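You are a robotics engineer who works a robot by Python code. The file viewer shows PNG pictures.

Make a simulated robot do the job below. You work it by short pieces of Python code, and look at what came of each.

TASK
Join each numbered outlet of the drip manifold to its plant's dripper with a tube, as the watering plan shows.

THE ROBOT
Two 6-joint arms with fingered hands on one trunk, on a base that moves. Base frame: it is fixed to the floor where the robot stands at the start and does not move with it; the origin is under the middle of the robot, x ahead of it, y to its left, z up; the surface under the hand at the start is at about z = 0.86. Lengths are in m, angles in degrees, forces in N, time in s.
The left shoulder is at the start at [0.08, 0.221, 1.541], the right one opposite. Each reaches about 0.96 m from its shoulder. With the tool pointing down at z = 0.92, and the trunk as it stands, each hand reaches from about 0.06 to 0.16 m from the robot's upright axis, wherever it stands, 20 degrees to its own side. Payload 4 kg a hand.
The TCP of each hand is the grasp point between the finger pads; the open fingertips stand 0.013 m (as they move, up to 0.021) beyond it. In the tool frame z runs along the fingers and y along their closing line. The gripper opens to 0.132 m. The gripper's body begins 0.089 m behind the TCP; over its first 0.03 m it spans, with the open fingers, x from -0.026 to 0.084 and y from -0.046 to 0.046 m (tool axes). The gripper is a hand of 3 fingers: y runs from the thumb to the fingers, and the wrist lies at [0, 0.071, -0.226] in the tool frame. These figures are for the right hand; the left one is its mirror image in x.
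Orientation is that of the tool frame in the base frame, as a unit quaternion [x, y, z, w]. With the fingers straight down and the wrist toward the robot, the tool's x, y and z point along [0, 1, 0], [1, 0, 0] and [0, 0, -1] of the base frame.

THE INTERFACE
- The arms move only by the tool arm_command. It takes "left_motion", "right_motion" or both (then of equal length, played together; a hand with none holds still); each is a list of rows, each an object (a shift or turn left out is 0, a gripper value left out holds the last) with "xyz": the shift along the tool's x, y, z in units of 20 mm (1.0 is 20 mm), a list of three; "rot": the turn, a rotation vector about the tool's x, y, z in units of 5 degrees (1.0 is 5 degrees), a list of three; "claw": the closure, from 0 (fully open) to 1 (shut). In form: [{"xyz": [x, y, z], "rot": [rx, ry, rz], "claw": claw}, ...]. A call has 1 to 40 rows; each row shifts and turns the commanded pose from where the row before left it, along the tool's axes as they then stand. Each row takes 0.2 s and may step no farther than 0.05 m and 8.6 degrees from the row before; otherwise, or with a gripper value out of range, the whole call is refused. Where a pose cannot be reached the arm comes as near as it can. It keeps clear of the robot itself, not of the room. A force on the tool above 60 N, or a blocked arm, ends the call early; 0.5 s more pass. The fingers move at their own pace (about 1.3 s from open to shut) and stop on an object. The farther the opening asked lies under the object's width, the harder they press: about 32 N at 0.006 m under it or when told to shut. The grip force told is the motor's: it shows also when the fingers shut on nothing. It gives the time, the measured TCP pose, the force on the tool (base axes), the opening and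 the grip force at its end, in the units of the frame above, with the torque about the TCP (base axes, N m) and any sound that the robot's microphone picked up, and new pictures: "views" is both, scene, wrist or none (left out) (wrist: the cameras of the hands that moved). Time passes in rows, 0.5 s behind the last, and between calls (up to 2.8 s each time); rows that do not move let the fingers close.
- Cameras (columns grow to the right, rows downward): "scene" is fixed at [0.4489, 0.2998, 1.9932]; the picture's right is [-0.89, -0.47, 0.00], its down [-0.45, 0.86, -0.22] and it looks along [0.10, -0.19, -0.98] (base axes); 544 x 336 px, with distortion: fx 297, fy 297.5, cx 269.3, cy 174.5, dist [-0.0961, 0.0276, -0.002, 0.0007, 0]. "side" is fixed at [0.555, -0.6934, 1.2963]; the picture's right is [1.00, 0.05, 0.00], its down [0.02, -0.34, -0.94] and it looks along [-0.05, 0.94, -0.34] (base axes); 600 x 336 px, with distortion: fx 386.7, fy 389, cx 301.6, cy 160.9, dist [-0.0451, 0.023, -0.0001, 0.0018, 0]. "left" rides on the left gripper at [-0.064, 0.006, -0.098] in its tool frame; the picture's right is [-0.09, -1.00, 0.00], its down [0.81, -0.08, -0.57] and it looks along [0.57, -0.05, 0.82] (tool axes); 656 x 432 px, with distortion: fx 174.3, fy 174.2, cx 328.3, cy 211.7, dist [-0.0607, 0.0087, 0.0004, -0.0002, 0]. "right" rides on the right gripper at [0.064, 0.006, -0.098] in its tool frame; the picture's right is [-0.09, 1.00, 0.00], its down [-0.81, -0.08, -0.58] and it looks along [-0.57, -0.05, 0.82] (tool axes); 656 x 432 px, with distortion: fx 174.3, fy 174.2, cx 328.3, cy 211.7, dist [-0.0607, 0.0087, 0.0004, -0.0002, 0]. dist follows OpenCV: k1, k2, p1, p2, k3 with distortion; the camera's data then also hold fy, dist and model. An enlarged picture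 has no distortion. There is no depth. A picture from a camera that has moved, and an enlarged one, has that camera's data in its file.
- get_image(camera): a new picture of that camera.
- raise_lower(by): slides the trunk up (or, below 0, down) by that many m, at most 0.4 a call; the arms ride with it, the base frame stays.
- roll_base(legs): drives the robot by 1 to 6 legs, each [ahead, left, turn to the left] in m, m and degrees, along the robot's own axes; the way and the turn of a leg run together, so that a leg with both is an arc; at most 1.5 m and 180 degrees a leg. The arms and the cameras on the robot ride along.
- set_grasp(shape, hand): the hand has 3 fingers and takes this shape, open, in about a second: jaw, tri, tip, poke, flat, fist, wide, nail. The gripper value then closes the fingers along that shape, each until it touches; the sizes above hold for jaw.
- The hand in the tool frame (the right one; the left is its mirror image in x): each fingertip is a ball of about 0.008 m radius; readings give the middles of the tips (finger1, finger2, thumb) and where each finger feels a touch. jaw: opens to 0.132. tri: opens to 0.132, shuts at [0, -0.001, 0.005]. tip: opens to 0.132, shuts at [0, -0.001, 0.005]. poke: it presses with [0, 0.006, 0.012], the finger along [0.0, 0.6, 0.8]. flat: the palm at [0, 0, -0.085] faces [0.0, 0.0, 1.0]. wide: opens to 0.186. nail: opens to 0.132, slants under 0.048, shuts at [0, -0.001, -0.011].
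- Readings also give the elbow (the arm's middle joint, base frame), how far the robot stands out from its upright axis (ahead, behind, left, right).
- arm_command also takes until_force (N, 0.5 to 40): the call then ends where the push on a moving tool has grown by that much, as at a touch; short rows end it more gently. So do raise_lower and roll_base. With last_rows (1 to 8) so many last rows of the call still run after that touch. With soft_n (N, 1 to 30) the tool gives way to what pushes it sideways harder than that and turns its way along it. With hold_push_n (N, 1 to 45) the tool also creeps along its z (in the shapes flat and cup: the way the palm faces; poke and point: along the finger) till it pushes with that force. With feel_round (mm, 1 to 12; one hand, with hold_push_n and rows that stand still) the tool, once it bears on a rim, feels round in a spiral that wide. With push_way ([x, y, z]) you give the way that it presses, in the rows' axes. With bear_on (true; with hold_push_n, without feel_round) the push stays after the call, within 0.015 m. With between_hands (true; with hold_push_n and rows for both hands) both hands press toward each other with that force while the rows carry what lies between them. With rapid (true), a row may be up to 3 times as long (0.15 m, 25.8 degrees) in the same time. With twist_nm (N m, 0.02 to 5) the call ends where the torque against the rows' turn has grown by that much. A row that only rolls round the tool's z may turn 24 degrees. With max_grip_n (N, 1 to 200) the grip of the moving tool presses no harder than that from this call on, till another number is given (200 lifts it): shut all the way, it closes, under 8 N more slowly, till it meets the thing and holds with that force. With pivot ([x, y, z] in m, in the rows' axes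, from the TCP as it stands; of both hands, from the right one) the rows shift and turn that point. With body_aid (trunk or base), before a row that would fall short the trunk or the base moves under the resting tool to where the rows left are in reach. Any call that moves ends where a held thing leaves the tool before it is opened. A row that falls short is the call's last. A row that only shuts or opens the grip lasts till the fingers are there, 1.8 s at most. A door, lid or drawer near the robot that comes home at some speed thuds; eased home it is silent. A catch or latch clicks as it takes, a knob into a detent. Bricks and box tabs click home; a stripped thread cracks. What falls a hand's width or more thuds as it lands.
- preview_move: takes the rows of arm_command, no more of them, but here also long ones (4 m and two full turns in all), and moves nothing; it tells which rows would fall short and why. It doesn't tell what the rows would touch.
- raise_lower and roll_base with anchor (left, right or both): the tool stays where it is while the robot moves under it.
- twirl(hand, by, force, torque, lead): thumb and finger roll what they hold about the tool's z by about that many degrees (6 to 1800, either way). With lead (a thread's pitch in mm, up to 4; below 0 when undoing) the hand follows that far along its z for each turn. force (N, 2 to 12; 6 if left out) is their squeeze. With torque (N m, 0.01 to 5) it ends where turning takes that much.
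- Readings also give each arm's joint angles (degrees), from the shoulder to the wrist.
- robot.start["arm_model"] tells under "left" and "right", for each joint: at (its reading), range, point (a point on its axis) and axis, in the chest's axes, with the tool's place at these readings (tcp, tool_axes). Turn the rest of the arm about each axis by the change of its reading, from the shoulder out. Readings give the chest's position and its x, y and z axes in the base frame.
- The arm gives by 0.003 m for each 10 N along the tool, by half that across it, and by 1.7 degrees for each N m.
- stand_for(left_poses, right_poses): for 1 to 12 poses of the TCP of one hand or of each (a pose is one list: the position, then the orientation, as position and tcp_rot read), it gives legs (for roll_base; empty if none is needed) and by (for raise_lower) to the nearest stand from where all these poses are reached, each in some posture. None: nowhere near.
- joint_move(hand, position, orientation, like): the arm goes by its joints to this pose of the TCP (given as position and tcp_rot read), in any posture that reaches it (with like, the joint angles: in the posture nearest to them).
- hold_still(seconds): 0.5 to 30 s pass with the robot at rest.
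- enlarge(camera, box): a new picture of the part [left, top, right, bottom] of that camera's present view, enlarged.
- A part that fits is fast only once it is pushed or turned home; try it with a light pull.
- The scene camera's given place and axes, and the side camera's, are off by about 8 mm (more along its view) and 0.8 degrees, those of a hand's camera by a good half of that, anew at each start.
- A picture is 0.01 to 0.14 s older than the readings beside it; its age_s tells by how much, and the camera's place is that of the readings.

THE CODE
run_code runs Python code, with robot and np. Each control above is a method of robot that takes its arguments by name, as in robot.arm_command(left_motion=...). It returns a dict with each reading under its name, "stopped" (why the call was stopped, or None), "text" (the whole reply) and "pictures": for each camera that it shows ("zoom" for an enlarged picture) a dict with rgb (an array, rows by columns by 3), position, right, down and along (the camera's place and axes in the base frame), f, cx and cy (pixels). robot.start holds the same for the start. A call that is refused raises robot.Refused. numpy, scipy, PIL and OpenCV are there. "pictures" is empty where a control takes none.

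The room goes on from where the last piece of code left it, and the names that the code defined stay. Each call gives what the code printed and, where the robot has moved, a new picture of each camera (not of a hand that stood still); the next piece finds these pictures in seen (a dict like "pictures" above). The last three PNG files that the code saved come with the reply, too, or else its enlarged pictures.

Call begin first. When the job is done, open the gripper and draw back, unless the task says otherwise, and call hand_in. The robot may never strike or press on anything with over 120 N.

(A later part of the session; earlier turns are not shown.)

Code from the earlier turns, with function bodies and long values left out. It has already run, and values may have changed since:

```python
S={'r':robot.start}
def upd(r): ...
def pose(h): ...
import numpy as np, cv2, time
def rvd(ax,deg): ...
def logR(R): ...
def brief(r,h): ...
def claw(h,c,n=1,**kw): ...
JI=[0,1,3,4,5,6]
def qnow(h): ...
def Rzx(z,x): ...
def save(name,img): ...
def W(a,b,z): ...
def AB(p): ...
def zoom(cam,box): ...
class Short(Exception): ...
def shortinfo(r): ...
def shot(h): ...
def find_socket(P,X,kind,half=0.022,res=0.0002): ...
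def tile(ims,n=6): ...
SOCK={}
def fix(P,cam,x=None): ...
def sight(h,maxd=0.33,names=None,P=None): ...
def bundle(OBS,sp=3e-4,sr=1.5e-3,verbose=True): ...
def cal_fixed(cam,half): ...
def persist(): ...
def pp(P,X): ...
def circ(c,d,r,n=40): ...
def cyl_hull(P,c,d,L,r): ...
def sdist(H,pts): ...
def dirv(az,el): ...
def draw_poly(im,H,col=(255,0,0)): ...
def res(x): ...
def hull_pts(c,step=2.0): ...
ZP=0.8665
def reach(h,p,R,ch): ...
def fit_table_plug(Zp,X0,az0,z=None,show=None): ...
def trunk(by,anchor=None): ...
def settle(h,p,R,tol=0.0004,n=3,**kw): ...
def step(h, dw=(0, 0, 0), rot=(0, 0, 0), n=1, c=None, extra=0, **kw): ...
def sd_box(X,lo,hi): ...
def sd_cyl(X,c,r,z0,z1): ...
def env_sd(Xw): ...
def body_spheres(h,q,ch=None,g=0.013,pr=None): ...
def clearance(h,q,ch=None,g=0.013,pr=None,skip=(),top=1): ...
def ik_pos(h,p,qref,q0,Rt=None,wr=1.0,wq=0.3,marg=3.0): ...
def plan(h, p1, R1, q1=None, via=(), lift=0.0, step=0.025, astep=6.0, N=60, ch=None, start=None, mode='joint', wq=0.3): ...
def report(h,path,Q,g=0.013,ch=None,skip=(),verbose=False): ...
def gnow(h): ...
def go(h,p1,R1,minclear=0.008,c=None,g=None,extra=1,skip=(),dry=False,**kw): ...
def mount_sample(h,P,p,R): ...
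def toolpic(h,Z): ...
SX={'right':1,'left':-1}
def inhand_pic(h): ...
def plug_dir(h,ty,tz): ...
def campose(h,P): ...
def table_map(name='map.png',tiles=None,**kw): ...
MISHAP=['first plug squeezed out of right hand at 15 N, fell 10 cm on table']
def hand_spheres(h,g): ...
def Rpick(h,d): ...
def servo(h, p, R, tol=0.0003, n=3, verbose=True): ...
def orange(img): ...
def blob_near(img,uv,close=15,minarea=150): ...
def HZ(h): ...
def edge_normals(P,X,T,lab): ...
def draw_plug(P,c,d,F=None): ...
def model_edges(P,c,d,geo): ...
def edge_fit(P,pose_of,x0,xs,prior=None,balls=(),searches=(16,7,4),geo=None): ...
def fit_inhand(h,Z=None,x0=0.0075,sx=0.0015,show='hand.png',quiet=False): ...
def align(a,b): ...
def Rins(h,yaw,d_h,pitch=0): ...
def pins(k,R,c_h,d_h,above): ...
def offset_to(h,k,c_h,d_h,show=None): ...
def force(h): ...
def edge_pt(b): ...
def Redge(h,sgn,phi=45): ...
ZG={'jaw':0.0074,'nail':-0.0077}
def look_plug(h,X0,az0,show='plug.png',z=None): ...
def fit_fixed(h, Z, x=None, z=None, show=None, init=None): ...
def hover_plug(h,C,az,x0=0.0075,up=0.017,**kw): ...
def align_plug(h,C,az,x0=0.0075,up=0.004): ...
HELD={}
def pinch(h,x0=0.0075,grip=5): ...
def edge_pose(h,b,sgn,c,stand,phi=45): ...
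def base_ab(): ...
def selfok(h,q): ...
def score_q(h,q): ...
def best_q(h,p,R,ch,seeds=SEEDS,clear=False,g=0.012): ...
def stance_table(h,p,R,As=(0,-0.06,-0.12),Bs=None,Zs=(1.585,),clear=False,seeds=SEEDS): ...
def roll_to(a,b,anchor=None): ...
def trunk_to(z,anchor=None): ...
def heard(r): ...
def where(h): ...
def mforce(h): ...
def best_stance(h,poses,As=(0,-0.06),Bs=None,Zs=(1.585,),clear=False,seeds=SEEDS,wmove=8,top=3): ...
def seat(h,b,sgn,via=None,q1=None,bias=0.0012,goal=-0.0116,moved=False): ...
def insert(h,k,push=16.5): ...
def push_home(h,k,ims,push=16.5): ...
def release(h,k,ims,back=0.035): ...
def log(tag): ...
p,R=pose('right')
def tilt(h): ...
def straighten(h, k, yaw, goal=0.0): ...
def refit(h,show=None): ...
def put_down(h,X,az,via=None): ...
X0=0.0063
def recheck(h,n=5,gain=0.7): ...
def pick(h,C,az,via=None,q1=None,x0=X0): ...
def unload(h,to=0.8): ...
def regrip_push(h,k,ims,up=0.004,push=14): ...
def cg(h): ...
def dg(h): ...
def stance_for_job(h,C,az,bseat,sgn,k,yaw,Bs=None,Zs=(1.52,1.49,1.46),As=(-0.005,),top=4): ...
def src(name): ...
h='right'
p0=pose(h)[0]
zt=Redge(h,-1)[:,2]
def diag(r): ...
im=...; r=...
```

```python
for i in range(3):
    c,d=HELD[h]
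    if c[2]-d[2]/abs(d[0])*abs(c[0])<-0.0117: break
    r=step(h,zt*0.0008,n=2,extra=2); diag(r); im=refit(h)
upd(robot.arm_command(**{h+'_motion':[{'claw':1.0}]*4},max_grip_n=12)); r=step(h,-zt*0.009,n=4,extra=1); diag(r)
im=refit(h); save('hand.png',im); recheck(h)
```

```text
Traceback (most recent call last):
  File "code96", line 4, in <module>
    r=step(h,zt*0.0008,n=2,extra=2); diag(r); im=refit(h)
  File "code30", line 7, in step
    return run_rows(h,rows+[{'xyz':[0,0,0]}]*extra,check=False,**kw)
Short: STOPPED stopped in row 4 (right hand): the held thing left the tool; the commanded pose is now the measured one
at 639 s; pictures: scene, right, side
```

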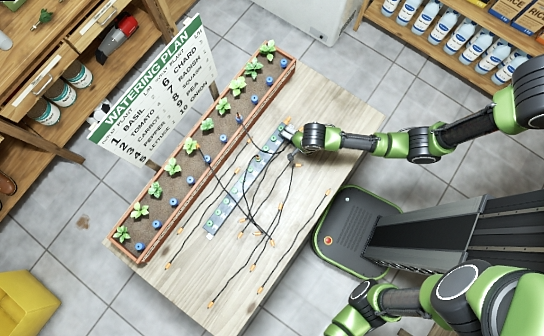

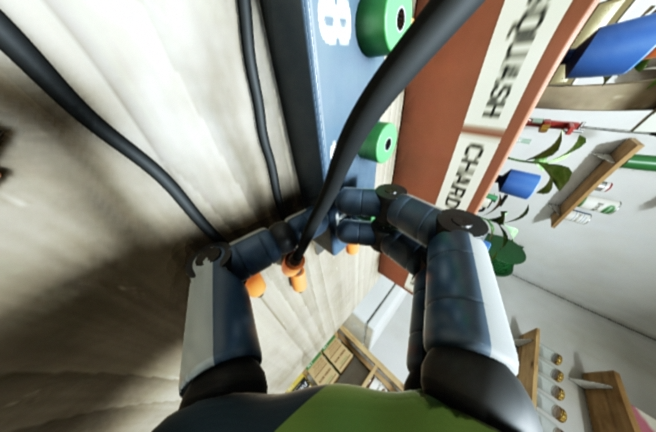

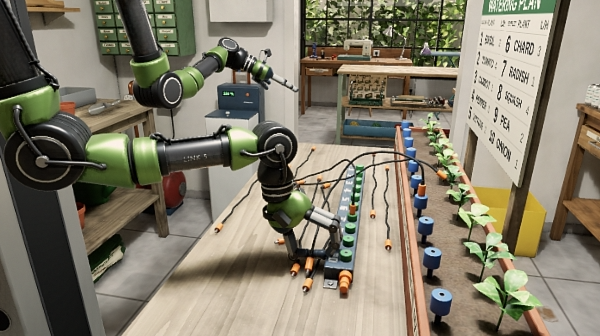

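```python
MISHAP.append('T5 free plug popped through the pinch while seating (1 N grip), fell ~3 cm on table')
HELD.pop('right',None)
P=shot('right')
Z1=zoom('right',[200,130,420,330])
Z2=zoom('side',[250,170,400,310])
save('a.png',Z1['rgb']); save('b.png',Z2['rgb'])
print(brief(S['r']) if False else S['r']['right_force'], S['r']['right_finger_gap'])
```

```text
[0.3, 0.3, 0.8] 0.0044
at 640 s; pictures: a.png, b.png
```

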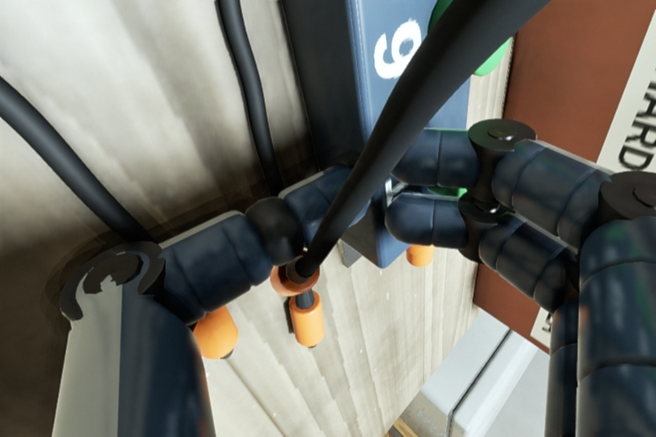

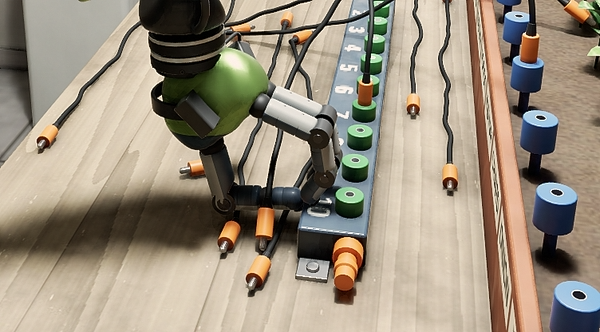

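```python
zt=Redge(h,-1)[:,2]
upd(robot.arm_command(**{h+'_motion':[{'claw':1.0}]*3},max_grip_n=6))
step(h,-zt*0.012+[0,0,0.012],n=4)
azp=np.radians(188-8)
R=Rpick(h,dirv(azp,0))
try:
    go(h,W(.455,-.015,.895),R,via=[W(.52,-.005,.925)],step=0.012,astep=4,N=80,minclear=0.004)
except Short as e: print(e)
save('a.png',zoom('side',[230,170,400,310])['rgb'])
```

```text
Traceback (most recent call last):
  File "code98", line 3, in <module>
    step(h,-zt*0.012+[0,0,0.012],n=4)
    ~~~~^^^^^^^^^^^^^^^^^^^^^^^^^^^^^
  File "code30", line 7, in step
    return run_rows(h,rows+[{'xyz':[0,0,0]}]*extra,check=False,**kw)
Short: STOPPED stopped in row 3 (right hand): the held thing left the tool; the commanded pose is now the measured one
at 642 s; pictures: scene, right, side
```

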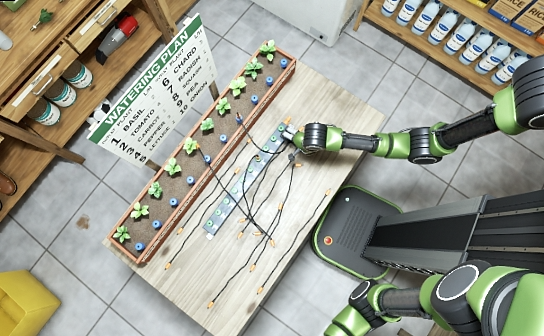

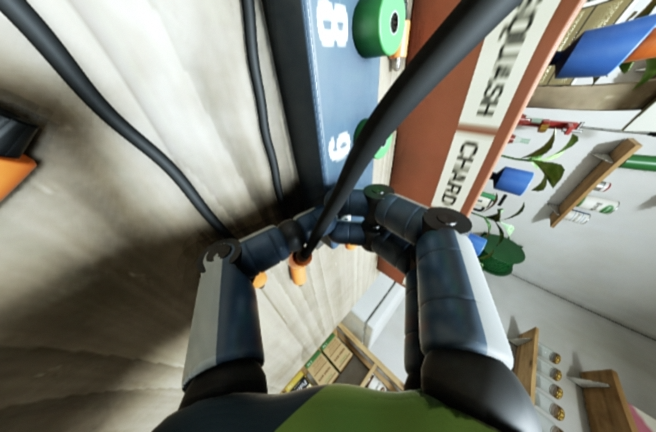

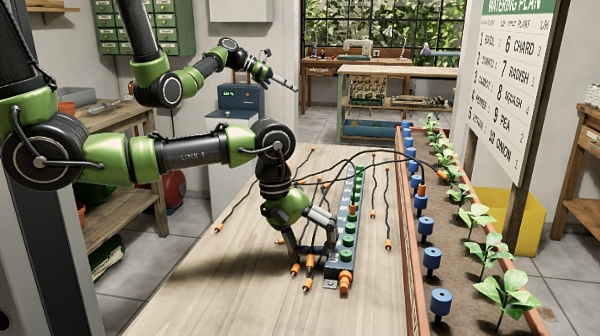

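```python
step(h,-zt*0.008+[0,0,0.010],n=4)
azp=np.radians(188-8)
R=Rpick(h,dirv(azp,0))
try:
    go(h,W(.455,-.015,.895),R,via=[W(.52,-.005,.925)],step=0.012,astep=4,N=80,minclear=0.004)
except Short as e: print(e)
save('a.png',zoom('side',[200,170,400,310])['rgb'])
```

```text
rows 27 start (0.0137, 'manifold', 'tip') min (0.0181, 'manifold', 'tip') at 1 end (0.036, 'table', 'tip') margin 18 q [ -8  -1  99  40 -91 101]
at 651 s; pictures: scene, right, side, a.png
```

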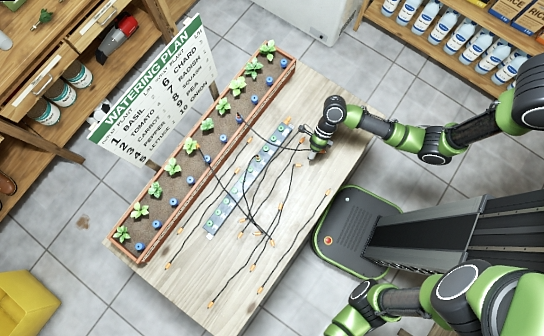

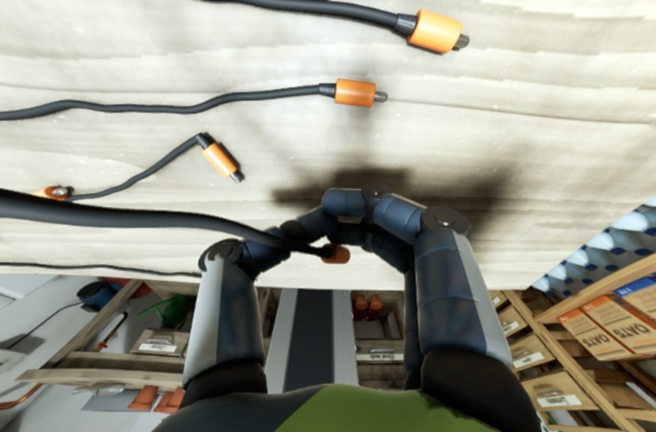

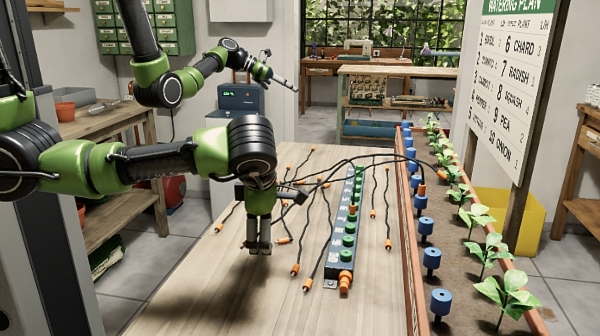

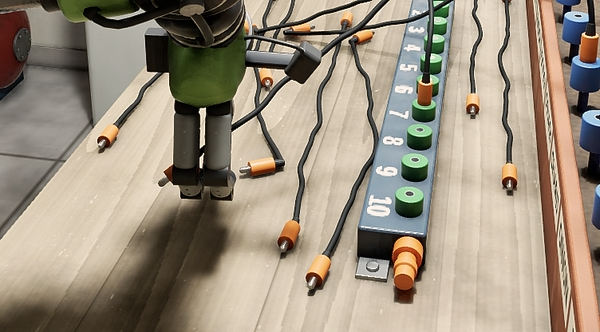

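```python
step(h,[0,0,-0.032],n=6,extra=1)
try: claw(h,0.72,n=5,max_grip_n=5)
except Short as e: print(e)
step(h,extra=2)
step(h,[0,0,0.02],n=3,extra=1)
save('a.png',zoom('side',[200,170,400,310])['rgb'])
```

```text
at 659 s; pictures: scene, right, side, a.png
```

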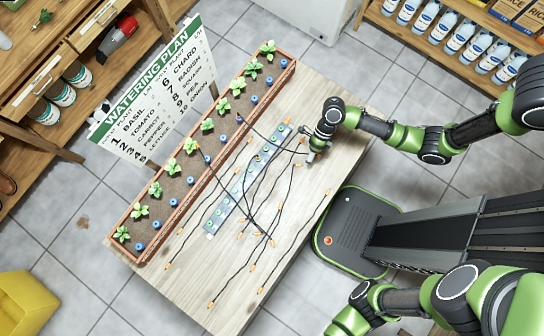

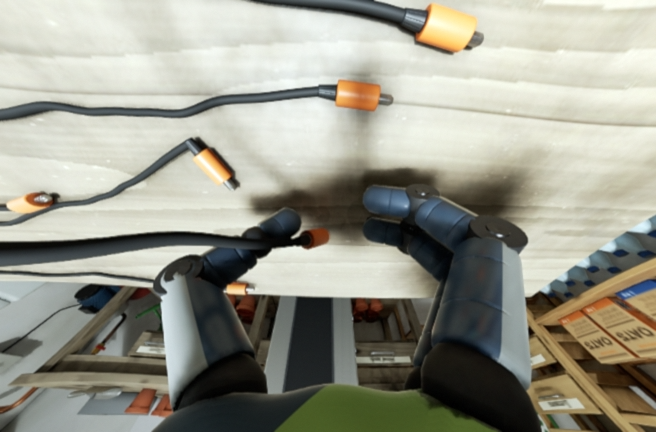

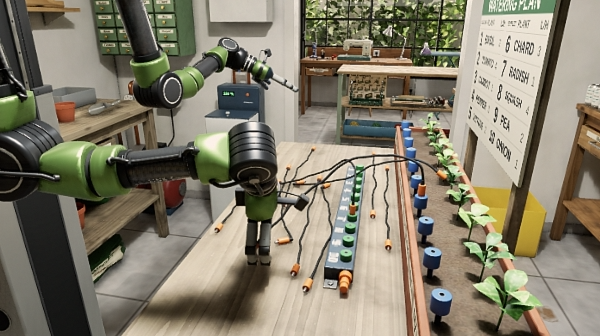

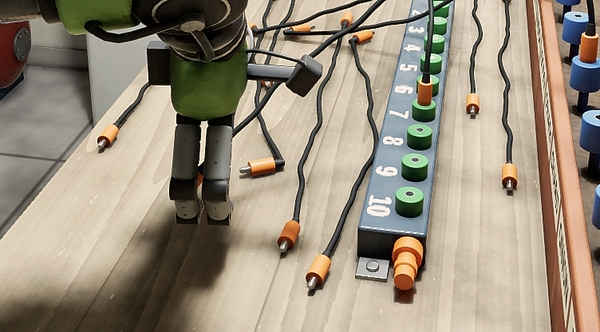

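```python
step(h,W(-.005,-.03,0)+[0,0,-0.003],n=4)
claw(h,0.5,n=4)
step(h,extra=2)
print(np.round(AB(pose(h)[0]),3),S['r']['right_fingertips'])
save('a.png',zoom('side',[200,170,400,310])['rgb'])
```

```text
[ 0.451 -0.045  0.88 ] [[0.0115, 0.0411, 0.0008], [-0.0125, 0.0414, 0.0004], [-0.0003, -0.0426, 0.0001]]
at 664 s; pictures: scene, right, side, a.png
```

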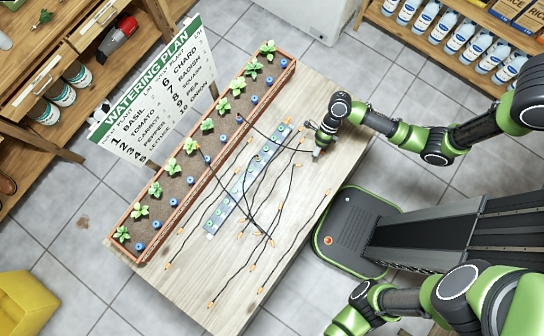

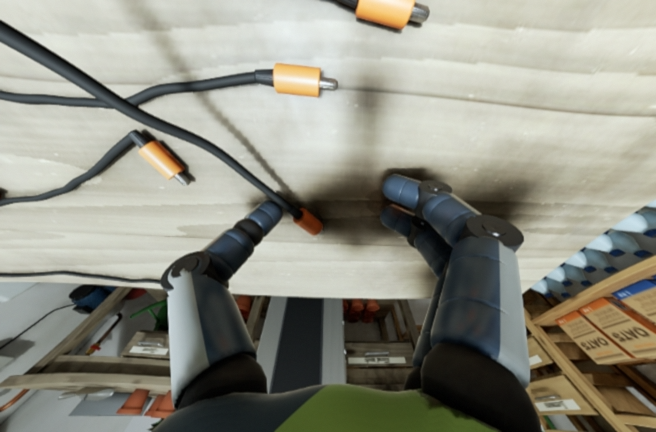

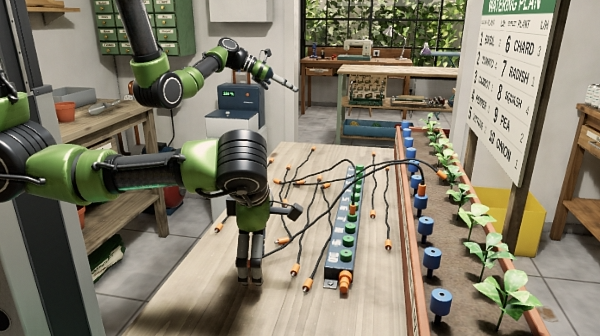

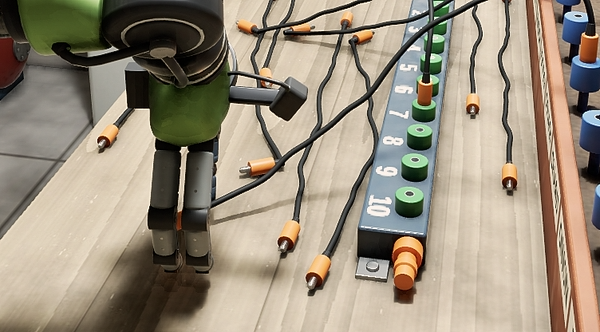

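```python
step(h,[0,0,0.035],n=4,extra=1)
for cl in (0.7,0.76,0.8,0.83,0.86,0.89,0.92,0.96,1.0):
    r=claw(h,cl,n=2); r=S['r']; print(cl,r[h+'_finger_gap'],np.round(np.array(r[h+'_fingertips'])*1000,1).tolist())
claw(h,0.8,n=2)
print(ZG,X0)
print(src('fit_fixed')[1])
C,az,q,_=look_plug(h,W(.432,-.022,ZP),np.radians(205))
print(np.round(AB(C),4),np.degrees(az),q)
```

```text
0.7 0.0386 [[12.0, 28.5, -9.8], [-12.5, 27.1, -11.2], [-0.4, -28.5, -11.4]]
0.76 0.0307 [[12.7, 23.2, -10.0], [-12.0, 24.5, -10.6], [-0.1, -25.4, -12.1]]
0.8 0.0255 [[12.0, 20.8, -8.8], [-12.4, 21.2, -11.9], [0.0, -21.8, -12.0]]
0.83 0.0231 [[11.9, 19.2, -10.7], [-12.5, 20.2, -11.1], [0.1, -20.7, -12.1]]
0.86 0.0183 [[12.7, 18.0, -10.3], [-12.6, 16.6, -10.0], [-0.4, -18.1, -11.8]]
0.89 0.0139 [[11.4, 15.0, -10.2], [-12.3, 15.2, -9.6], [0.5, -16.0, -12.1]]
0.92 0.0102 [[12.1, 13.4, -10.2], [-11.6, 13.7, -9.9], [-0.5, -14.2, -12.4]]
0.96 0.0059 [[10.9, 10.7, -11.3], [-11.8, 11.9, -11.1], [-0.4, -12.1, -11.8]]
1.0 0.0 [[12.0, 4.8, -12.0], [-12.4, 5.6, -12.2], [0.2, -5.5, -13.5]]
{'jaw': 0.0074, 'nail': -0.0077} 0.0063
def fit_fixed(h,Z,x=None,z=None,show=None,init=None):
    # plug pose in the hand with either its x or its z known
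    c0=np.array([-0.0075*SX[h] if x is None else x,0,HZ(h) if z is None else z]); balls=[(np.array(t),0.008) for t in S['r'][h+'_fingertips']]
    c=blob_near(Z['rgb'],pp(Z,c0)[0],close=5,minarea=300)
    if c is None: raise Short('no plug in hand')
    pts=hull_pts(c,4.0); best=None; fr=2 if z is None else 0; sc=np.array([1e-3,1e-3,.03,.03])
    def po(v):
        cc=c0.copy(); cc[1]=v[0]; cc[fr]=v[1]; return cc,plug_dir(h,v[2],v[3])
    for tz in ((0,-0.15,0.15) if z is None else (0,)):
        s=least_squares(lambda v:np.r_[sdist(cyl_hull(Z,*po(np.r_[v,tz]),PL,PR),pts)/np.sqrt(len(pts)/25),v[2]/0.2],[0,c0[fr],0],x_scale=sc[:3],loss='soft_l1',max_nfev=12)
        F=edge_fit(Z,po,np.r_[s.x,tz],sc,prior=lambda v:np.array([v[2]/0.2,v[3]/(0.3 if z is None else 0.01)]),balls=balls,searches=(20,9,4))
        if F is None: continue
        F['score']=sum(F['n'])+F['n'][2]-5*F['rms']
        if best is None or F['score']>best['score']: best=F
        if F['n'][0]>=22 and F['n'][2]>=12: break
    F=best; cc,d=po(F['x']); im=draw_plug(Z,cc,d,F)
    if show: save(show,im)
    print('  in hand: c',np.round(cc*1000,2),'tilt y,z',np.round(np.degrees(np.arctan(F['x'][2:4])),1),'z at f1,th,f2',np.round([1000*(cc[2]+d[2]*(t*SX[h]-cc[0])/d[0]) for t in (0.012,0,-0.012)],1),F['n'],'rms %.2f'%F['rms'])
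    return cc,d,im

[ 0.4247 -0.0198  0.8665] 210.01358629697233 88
at 676 s; pictures: scene, right, side, plug.png
```

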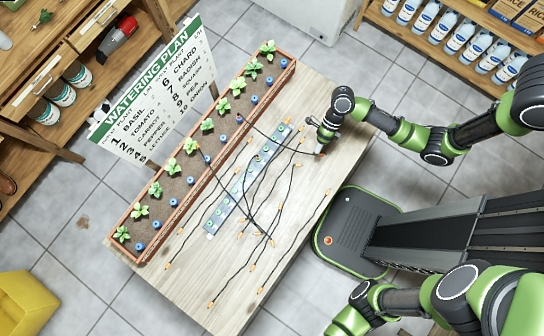

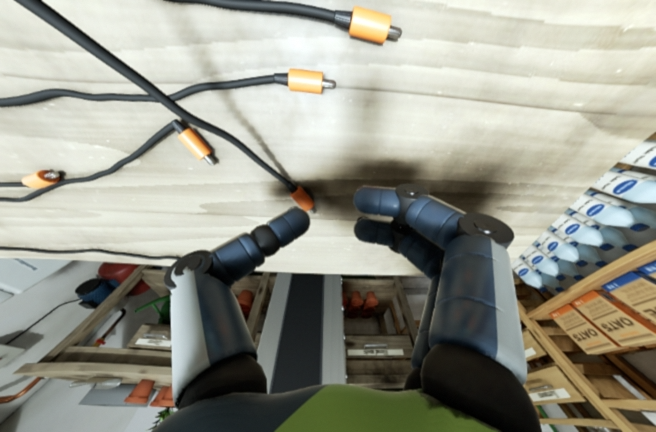

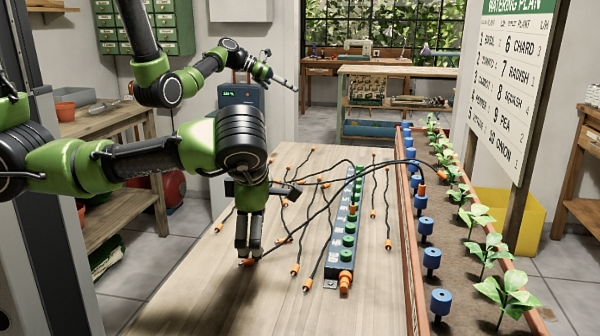

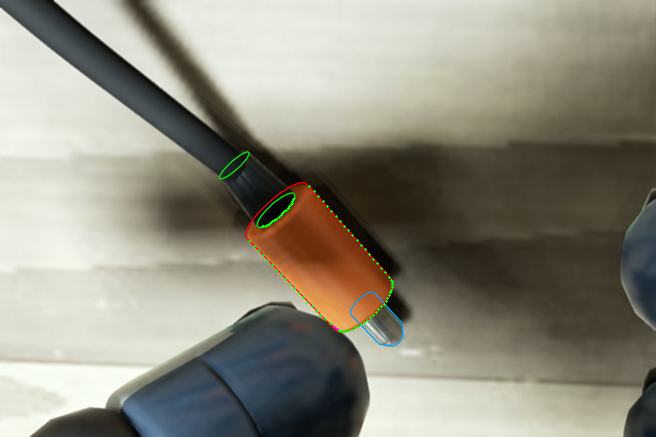

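```python
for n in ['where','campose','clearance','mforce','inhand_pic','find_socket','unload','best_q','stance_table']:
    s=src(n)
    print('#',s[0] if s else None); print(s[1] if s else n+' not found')
import types
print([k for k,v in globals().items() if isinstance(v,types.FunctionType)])
print({k:np.round(AB(v),4).tolist() for k,v in SOCK.items()})
```

```text
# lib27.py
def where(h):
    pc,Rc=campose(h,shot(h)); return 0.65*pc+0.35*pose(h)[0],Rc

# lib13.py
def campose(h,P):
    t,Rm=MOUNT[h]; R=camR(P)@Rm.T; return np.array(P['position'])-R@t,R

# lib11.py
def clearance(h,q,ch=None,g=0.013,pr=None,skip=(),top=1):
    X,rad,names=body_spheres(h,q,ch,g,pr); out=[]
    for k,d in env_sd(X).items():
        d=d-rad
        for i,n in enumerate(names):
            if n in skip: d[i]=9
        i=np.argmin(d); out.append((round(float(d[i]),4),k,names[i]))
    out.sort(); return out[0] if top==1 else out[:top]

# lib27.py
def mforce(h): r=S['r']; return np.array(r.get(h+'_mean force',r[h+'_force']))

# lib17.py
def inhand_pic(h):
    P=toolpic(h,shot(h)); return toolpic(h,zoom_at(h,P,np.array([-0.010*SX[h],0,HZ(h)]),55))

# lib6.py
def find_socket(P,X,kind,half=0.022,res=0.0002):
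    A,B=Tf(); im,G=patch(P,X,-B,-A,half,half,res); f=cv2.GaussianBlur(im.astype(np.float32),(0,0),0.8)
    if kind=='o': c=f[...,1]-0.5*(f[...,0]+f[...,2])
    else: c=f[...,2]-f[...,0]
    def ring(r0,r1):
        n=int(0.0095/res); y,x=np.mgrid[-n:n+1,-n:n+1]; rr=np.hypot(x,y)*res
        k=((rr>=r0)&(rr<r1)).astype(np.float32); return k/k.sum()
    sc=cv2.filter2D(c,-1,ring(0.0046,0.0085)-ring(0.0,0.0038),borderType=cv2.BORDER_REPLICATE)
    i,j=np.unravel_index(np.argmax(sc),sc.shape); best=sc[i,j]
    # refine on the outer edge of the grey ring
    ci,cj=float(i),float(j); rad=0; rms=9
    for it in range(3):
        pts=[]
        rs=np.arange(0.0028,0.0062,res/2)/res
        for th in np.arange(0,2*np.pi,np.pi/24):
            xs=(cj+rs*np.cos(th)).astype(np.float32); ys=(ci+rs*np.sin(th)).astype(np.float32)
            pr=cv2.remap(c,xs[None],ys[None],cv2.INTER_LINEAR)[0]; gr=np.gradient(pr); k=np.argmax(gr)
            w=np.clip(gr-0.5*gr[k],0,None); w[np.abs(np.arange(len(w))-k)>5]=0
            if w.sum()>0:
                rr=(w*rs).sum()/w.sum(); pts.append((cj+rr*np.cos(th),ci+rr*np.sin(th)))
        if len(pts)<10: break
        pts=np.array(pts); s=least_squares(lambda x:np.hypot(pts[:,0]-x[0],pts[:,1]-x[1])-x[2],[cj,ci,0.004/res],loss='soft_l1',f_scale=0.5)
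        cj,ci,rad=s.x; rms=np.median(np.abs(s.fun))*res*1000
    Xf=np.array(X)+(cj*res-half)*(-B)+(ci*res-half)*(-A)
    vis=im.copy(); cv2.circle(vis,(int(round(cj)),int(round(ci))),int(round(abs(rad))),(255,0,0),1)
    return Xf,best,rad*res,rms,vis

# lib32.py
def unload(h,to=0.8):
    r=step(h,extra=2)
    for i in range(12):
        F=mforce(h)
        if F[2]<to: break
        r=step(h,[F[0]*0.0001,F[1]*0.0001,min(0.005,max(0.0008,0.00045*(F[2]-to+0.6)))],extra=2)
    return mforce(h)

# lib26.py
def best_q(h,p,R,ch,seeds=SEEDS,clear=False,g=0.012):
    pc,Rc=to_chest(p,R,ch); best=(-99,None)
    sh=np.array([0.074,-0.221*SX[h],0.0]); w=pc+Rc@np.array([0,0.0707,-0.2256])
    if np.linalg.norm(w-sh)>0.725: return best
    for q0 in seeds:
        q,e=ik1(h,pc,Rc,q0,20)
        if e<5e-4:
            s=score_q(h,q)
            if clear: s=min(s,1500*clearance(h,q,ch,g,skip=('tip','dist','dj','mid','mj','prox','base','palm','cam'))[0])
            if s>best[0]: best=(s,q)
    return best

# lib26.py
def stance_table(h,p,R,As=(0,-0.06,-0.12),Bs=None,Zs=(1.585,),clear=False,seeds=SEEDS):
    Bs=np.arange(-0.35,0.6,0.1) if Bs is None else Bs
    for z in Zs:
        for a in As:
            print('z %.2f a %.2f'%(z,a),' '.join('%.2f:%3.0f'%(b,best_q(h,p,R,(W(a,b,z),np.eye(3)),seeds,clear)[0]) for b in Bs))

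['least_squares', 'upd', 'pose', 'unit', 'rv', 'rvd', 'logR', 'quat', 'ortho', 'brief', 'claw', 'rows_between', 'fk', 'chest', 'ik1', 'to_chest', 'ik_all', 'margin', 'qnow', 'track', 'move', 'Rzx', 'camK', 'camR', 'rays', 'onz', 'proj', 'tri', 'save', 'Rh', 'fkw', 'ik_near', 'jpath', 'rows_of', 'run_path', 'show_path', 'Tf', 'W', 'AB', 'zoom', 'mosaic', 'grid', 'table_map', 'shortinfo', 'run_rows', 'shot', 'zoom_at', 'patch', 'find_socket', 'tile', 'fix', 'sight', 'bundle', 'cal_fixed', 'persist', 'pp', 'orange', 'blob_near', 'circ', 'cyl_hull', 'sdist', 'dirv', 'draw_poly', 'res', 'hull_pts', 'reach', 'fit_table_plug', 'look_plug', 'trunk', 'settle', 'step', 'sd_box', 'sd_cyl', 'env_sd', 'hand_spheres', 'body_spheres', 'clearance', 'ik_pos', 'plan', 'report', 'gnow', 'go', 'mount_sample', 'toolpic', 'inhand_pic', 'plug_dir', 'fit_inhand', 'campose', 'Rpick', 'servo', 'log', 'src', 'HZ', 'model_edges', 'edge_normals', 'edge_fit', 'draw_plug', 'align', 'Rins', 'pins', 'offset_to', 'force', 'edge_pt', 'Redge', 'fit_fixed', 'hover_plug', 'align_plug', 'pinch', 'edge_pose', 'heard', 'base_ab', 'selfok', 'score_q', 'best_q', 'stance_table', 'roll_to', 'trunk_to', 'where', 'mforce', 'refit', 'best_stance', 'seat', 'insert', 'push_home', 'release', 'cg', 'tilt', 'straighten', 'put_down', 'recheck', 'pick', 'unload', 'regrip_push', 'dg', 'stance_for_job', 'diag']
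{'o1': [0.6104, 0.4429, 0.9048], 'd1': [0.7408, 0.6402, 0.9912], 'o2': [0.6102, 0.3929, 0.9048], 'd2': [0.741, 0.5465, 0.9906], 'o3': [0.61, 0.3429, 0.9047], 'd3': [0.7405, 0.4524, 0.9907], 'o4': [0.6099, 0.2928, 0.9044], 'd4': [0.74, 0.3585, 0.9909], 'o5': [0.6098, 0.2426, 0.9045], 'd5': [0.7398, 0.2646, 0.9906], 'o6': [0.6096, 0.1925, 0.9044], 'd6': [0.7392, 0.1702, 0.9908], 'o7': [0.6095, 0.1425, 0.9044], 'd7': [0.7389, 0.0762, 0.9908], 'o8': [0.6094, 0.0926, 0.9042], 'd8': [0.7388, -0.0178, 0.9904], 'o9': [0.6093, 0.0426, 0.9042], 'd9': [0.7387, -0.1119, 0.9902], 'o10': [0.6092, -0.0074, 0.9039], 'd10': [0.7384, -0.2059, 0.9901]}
at 676 s; pictures: none, as the robot has not moved
```

```python
code='''
TAU=-3.5
def Rflat(h,d): return Rzx([0,0,-1],-np.array(d)*SX[h])
def Rpick(h,d): return Rflat(h,d)@rvd([1,0,0],TAU)
ZG['nail']=-0.0084
def hover_plug(h,C,az,x0=0.0075,up=0.017,**kw):
    d=dirv(az,0); R=Rpick(h,d); return go(h,np.r_[C[:2],ZP+up]-R@np.array([-x0*SX[h],0,ZG['nail']]),R,**kw)
def align_plug(h,C,az,x0=0.0075,up=0.004):
    for k,u in enumerate((None,up)):
        C,az,q,(pc,Rc)=look_plug(h,C,az); d=dirv(az,0); R=Rpick(h,d); e=np.r_[C[:2],ZP+up]-R@np.array([-x0*SX[h],0,ZG['nail']])-pc; w=np.degrees(logR(R@Rc.T))
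        print('  plug',np.round(AB(C),4),'az %.1f'%np.degrees(az),'q',q,'corr',np.round(e*1000,1),np.round(w,1))
        if k==0 and q<30: raise Short('plug not seen well')
        if k==0 and np.linalg.norm(e[:2])>0.004: step(h,np.r_[e[:2],0],w); step(h,[0,0,e[2]],extra=1)
        elif k==0: step(h,e,w,extra=1)
        elif q>=30 and np.linalg.norm(e[:2])<0.004: step(h,np.r_[e[:2],0],w,extra=1)
    return C,az
def zaxis(h):
    c,d=HELD[h]; return c[2]-d[2]/abs(d[0])*abs(c[0])
'''
open('lib34.py','w').write(code); exec(code)
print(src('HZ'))
try:
    pick(h,C,az,via=[])
    recheck(h,gain=0)
except Short as e: print('SHORT',e)
diag(S['r'])
```

```text
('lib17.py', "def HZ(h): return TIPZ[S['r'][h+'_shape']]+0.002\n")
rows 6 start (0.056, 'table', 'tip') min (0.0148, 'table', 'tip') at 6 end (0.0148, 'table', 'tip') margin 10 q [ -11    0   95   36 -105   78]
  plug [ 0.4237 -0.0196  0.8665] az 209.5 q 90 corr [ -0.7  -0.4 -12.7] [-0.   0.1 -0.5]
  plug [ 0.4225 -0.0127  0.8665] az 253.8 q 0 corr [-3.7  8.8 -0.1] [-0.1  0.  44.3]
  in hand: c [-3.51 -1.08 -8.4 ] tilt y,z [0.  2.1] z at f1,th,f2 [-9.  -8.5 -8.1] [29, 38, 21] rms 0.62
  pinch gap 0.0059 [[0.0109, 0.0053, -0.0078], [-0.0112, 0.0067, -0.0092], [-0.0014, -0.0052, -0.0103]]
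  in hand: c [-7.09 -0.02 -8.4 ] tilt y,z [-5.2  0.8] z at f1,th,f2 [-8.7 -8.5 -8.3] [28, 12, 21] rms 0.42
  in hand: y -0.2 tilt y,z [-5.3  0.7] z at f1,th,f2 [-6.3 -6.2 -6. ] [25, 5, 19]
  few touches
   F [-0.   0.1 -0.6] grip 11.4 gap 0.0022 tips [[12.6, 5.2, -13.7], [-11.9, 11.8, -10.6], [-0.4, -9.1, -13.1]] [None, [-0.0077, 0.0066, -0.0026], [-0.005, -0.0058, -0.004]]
at 689 s; pictures: scene, right, side, plug.png, pinch.png
```

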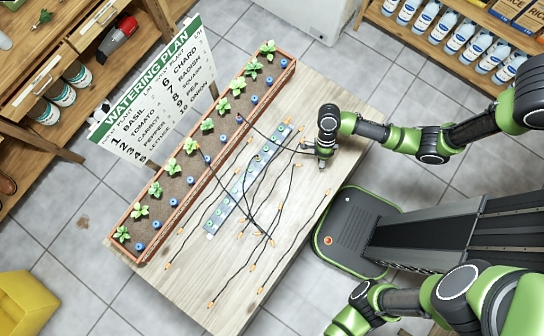

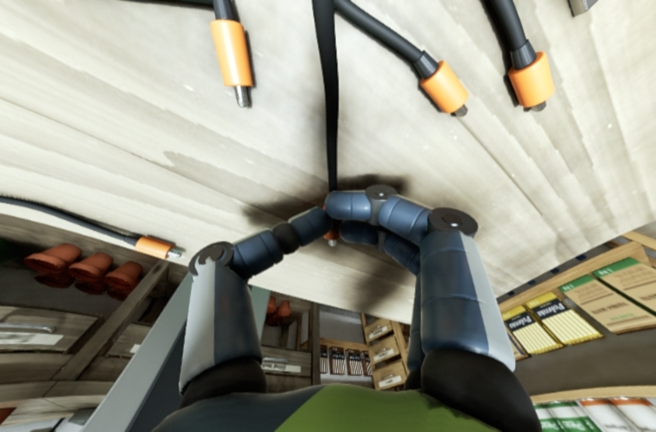

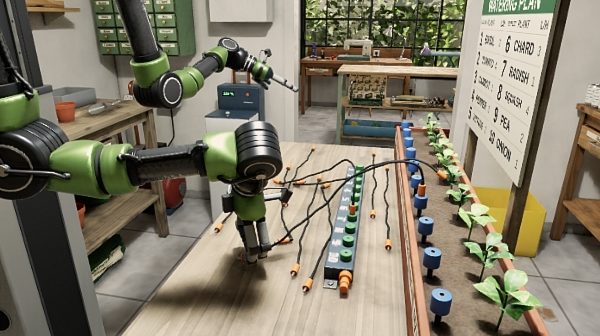

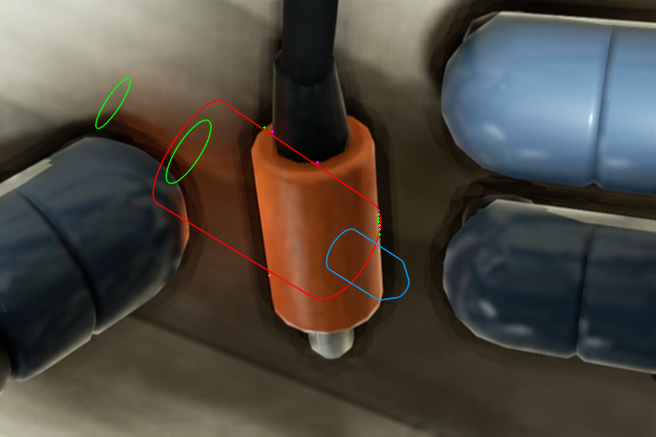

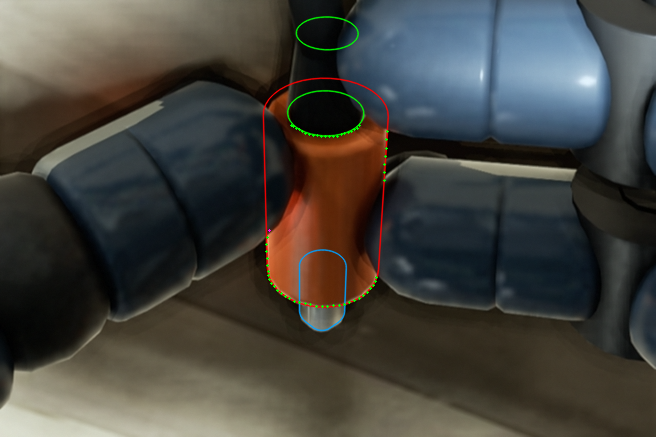

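```python
im0=inhand_pic(h)['rgb']
try:
    r=step(h,[0,0,-0.016],n=8,until_force=2.0); print(r['stopped'],r[h+'_force'])
except Short as e: print(e)
im1=inhand_pic(h)['rgb']
try: claw(h,0.8,n=3,max_grip_n=5)
except Short as e: print(e)
HELD.pop(h,None); step(h,[0,0,0.014],n=2,extra=1)
C,az,q,_=look_plug(h,C,az); print(np.round(AB(C),4),np.degrees(az),q)
save('a.png',tile([im0,im1],2))
```

```text
stopped in row 7 (right hand): the force on the tool changed by as much as was asked; the commanded pose now lies on the row's line, as far along as the tool got [0.1, -0.4, -0.4]
[ 0.4244 -0.0122  0.8665] 187.14836074952538 80
at 694 s; pictures: scene, right, side, plug.png, a.png
```

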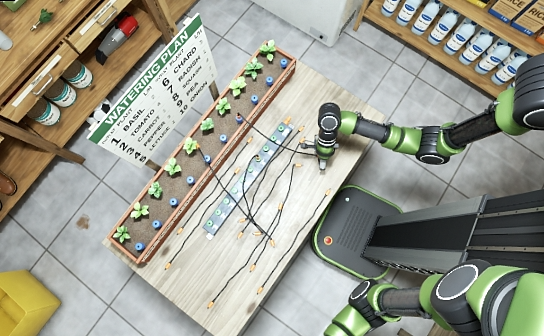

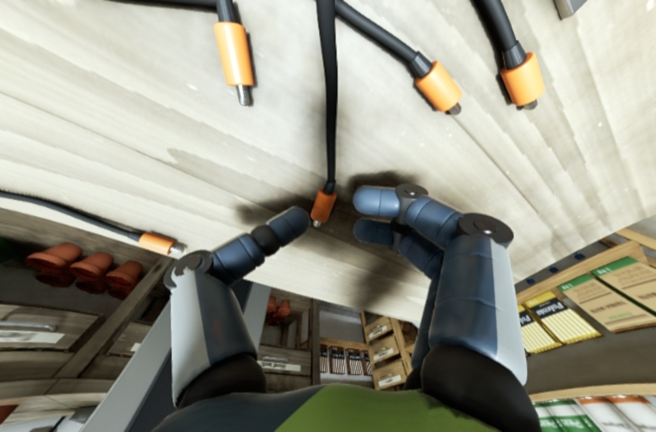

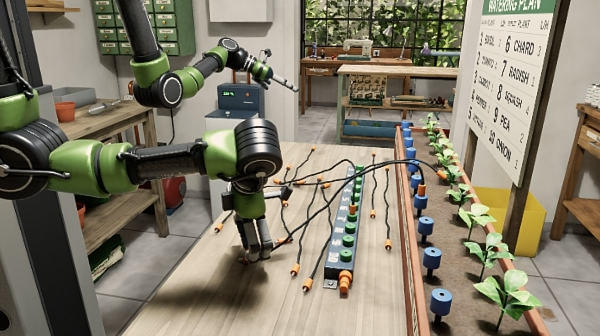

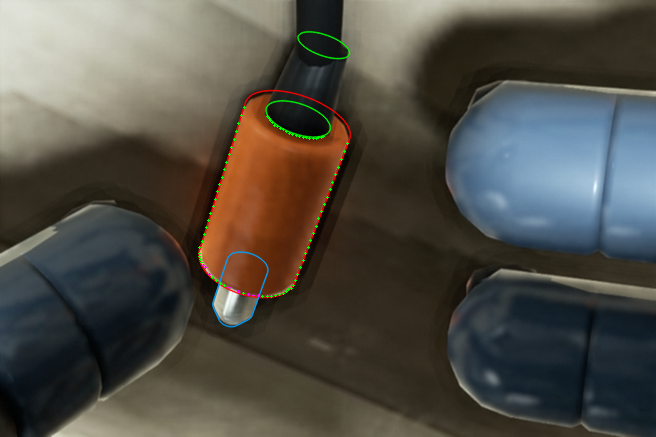

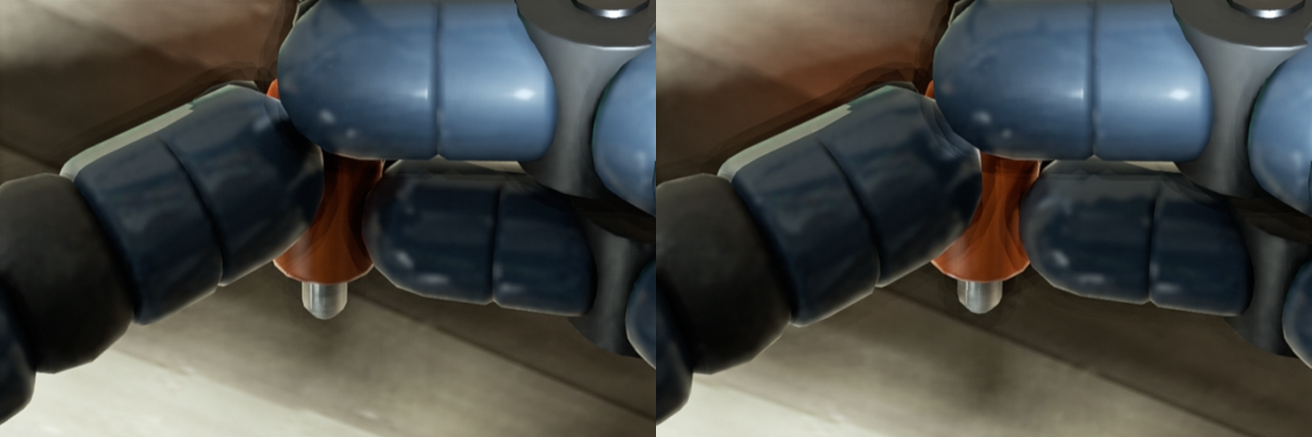

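```python
code='''
def touches(h,n=4):
    T=[]
    for i in range(n):
        t=upd(robot.arm_command(**{h+'_motion':[{'xyz':[0,0,0]}]})).get(h+'_touch')
        if t and all(x is not None for x in t): T.append(t)
    return np.round(np.mean(T,0)*1000,1) if T else None
def diag(r,h=None):
    h=h or globals()['h']
    print('   F',np.round(AB(np.array(r.get(h+'_mean force',r[h+'_force']))),1),'grip',r[h+'_finger_force'],'gap',r[h+'_finger_gap'],'tips',np.round(np.array(r[h+'_fingertips'])*1000,1).tolist(),[None if t is None else np.round(np.array(t)*1000,1).tolist() for t in (r.get(h+'_touch') or [])])
'''
open('lib34.py','a').write(code); exec(code)
hover_plug(h,C,az,x0=X0,via=[],minclear=0.004)
C,az=align_plug(h,C,az,x0=X0)
claw(h,0.85,n=2)
r=step(h,[0,0,-0.009],n=9,until_force=2.5); diag(r)
c,d,im0=fit_fixed(h,inhand_pic(h),z=ZG['nail']); R=pose(h)[1]; e=np.array([c[0]+X0*SX[h],c[1],0])
if abs(e[0])>0.0006 or abs(e[1])>0.001:
    step(h,[0,0,0.0012]); step(h,R@e); step(h,[0,0,-0.0012])
r=step(h,extra=2); diag(r); c,d,im0=fit_fixed(h,inhand_pic(h),z=ZG['nail']); z0=where(h)[0][2]
r=step(h,[0,0,-0.003],n=3,extra=2); diag(r)
c,d,im1=fit_fixed(h,inhand_pic(h),x=c[0]); print('sunk',(z0-where(h)[0][2])*1000)
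save('a.png',tile([im0,im1],2))
```

```text
rows 4 start (0.0179, 'table', 'tip') min (0.0148, 'table', 'tip') at 4 end (0.0148, 'table', 'tip') margin 13 q [-12  -3  99  36 -92  97]
  plug [0.4201 0.     0.8665] az 187.5 q 71 corr [ -1.8  13.2 -13. ] [ 0.  -0.2  0.4]
  plug [0.4182 0.0063 0.8665] az 187.3 q 86 corr [0.5 5.7 0. ] [-0.   0.1 -0.3]
   F [0.2 0.1 0.9] grip 0.0 gap 0.0207 tips [[12.1, 17.8, -10.5], [-12.0, 18.8, -9.9], [-0.4, -18.4, -12.4]] [None, None, [-1.8, -16.4, -1.5]]
  in hand: c [-4.74 -3.97 -8.4 ] tilt y,z [-0.   1.5] z at f1,th,f2 [-8.9 -8.5 -8.2] [29, 37, 21] rms 0.42
   F [-0.  -0.   1.6] grip 0.0 gap 0.0203 tips [[12.1, 17.8, -10.5], [-12.0, 18.8, -9.9], [-0.4, -18.4, -12.4]] [None, None, [-1.0, -16.9, -1.5]]
  in hand: c [-6.39  1.15 -8.4 ] tilt y,z [-0.   1.8] z at f1,th,f2 [-9.  -8.6 -8.2] [29, 39, 21] rms 0.60
   F [-2.   1.2  6.4] grip 0.1 gap 0.0201 tips [[12.1, 17.8, -10.5], [-12.0, 18.8, -9.9], [-0.6, -17.4, -11.8]] [None, None, [-1.0, -17.7, -1.8]]
  in hand: c [-6.39  1.55 -8.94] tilt y,z [-0.   2.2] z at f1,th,f2 [-9.6 -9.2 -8.7] [28, 36, 21] rms 0.67
sunk 0.21098484715365018
at 708 s; pictures: scene, right, side, plug.png, a.png
```

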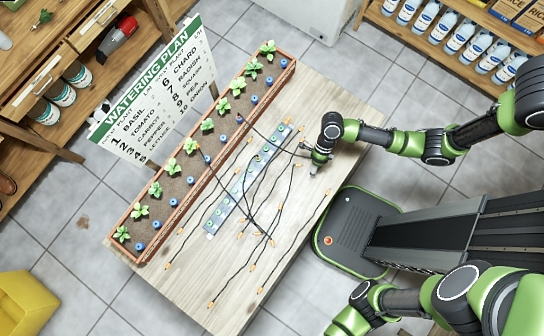

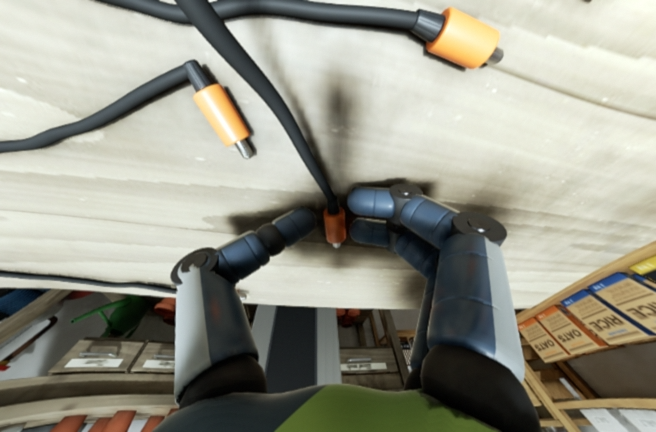

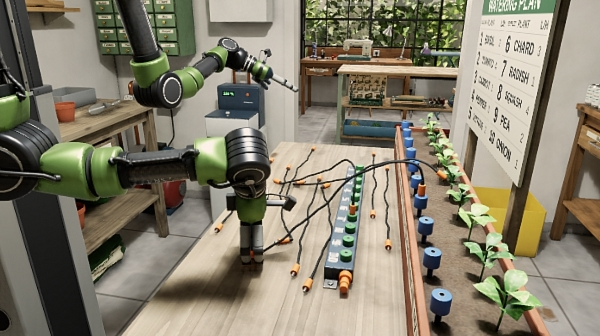

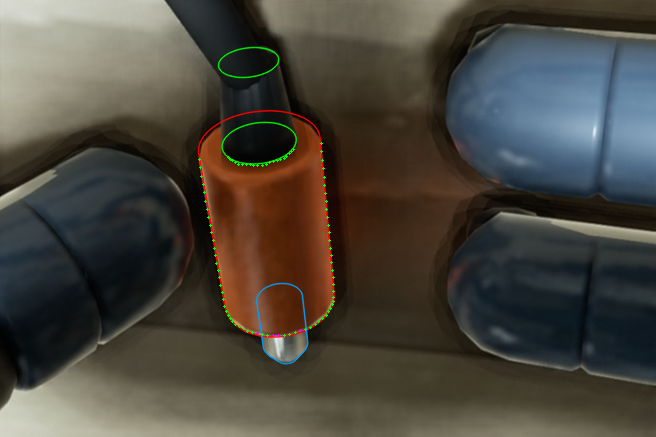

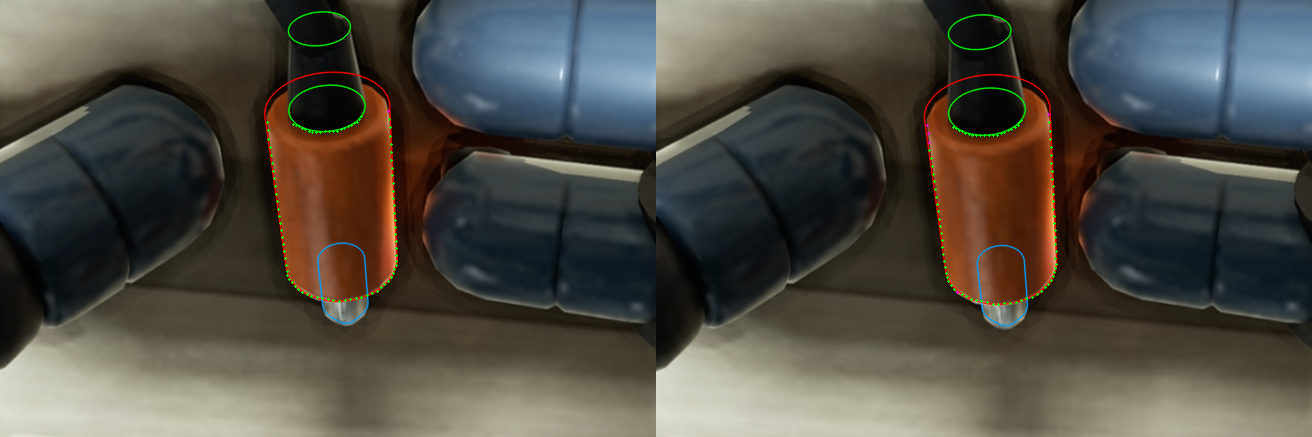

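```python
code='''
TAU=0.0
ZG['nail']=-0.0077
'''
open('lib34.py','a').write(code); exec(code)
step(h,[0,0,0.006],n=2); claw(h,0.8,n=2)
C,az,q,_=look_plug(h,C,az); print(np.round(AB(C),4),np.degrees(az),q)
d=dirv(az,0); R=Rpick(h,d); pc,Rc=where(h)
step(h,np.r_[C[:2],ZP+0.004]-R@np.array([-X0,0,ZG['nail']])-pc,np.degrees(logR(R@Rc.T)),extra=1)
try:
    im=pinch(h,x0=X0-0.0005); diag(S['r'])
    step(h,[0,0,0.006],n=4); refit(h); diag(S['r'])
    step(h,[0,0,0.010],n=4); im2=refit(h); recheck(h,gain=0); diag(S['r']); save('pinch.png',tile([im,im2],2))
except Short as e: print('SHORT',e)
```

```text
[0.4223 0.001  0.8665] 99.03862433636243 0
Traceback (most recent call last):
  File "code107", line 9, in <module>
    step(h,np.r_[C[:2],ZP+0.004]-R@np.array([-X0,0,ZG['nail']])-pc,np.degrees(logR(R@Rc.T)),extra=1)
    ~~~~^^^^^^^^^^^^^^^^^^^^^^^^^^^^^^^^^^^^^^^^^^^^^^^^^^^^^^^^^^^^^^^^^^^^^^^^^^^^^^^^^^^^^^^^^^^^
  File "code30", line 7, in step
    return run_rows(h,rows+[{'xyz':[0,0,0]}]*extra,check=False,**kw)
Short: ['right hand out of reach, approached as far as the arm can: row 13 (row 13: joint 6 at its end (1 is at the shoulder); short by 0.001 m and 6.0 degrees)']
at 712 s; pictures: scene, right, side, plug.png
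```

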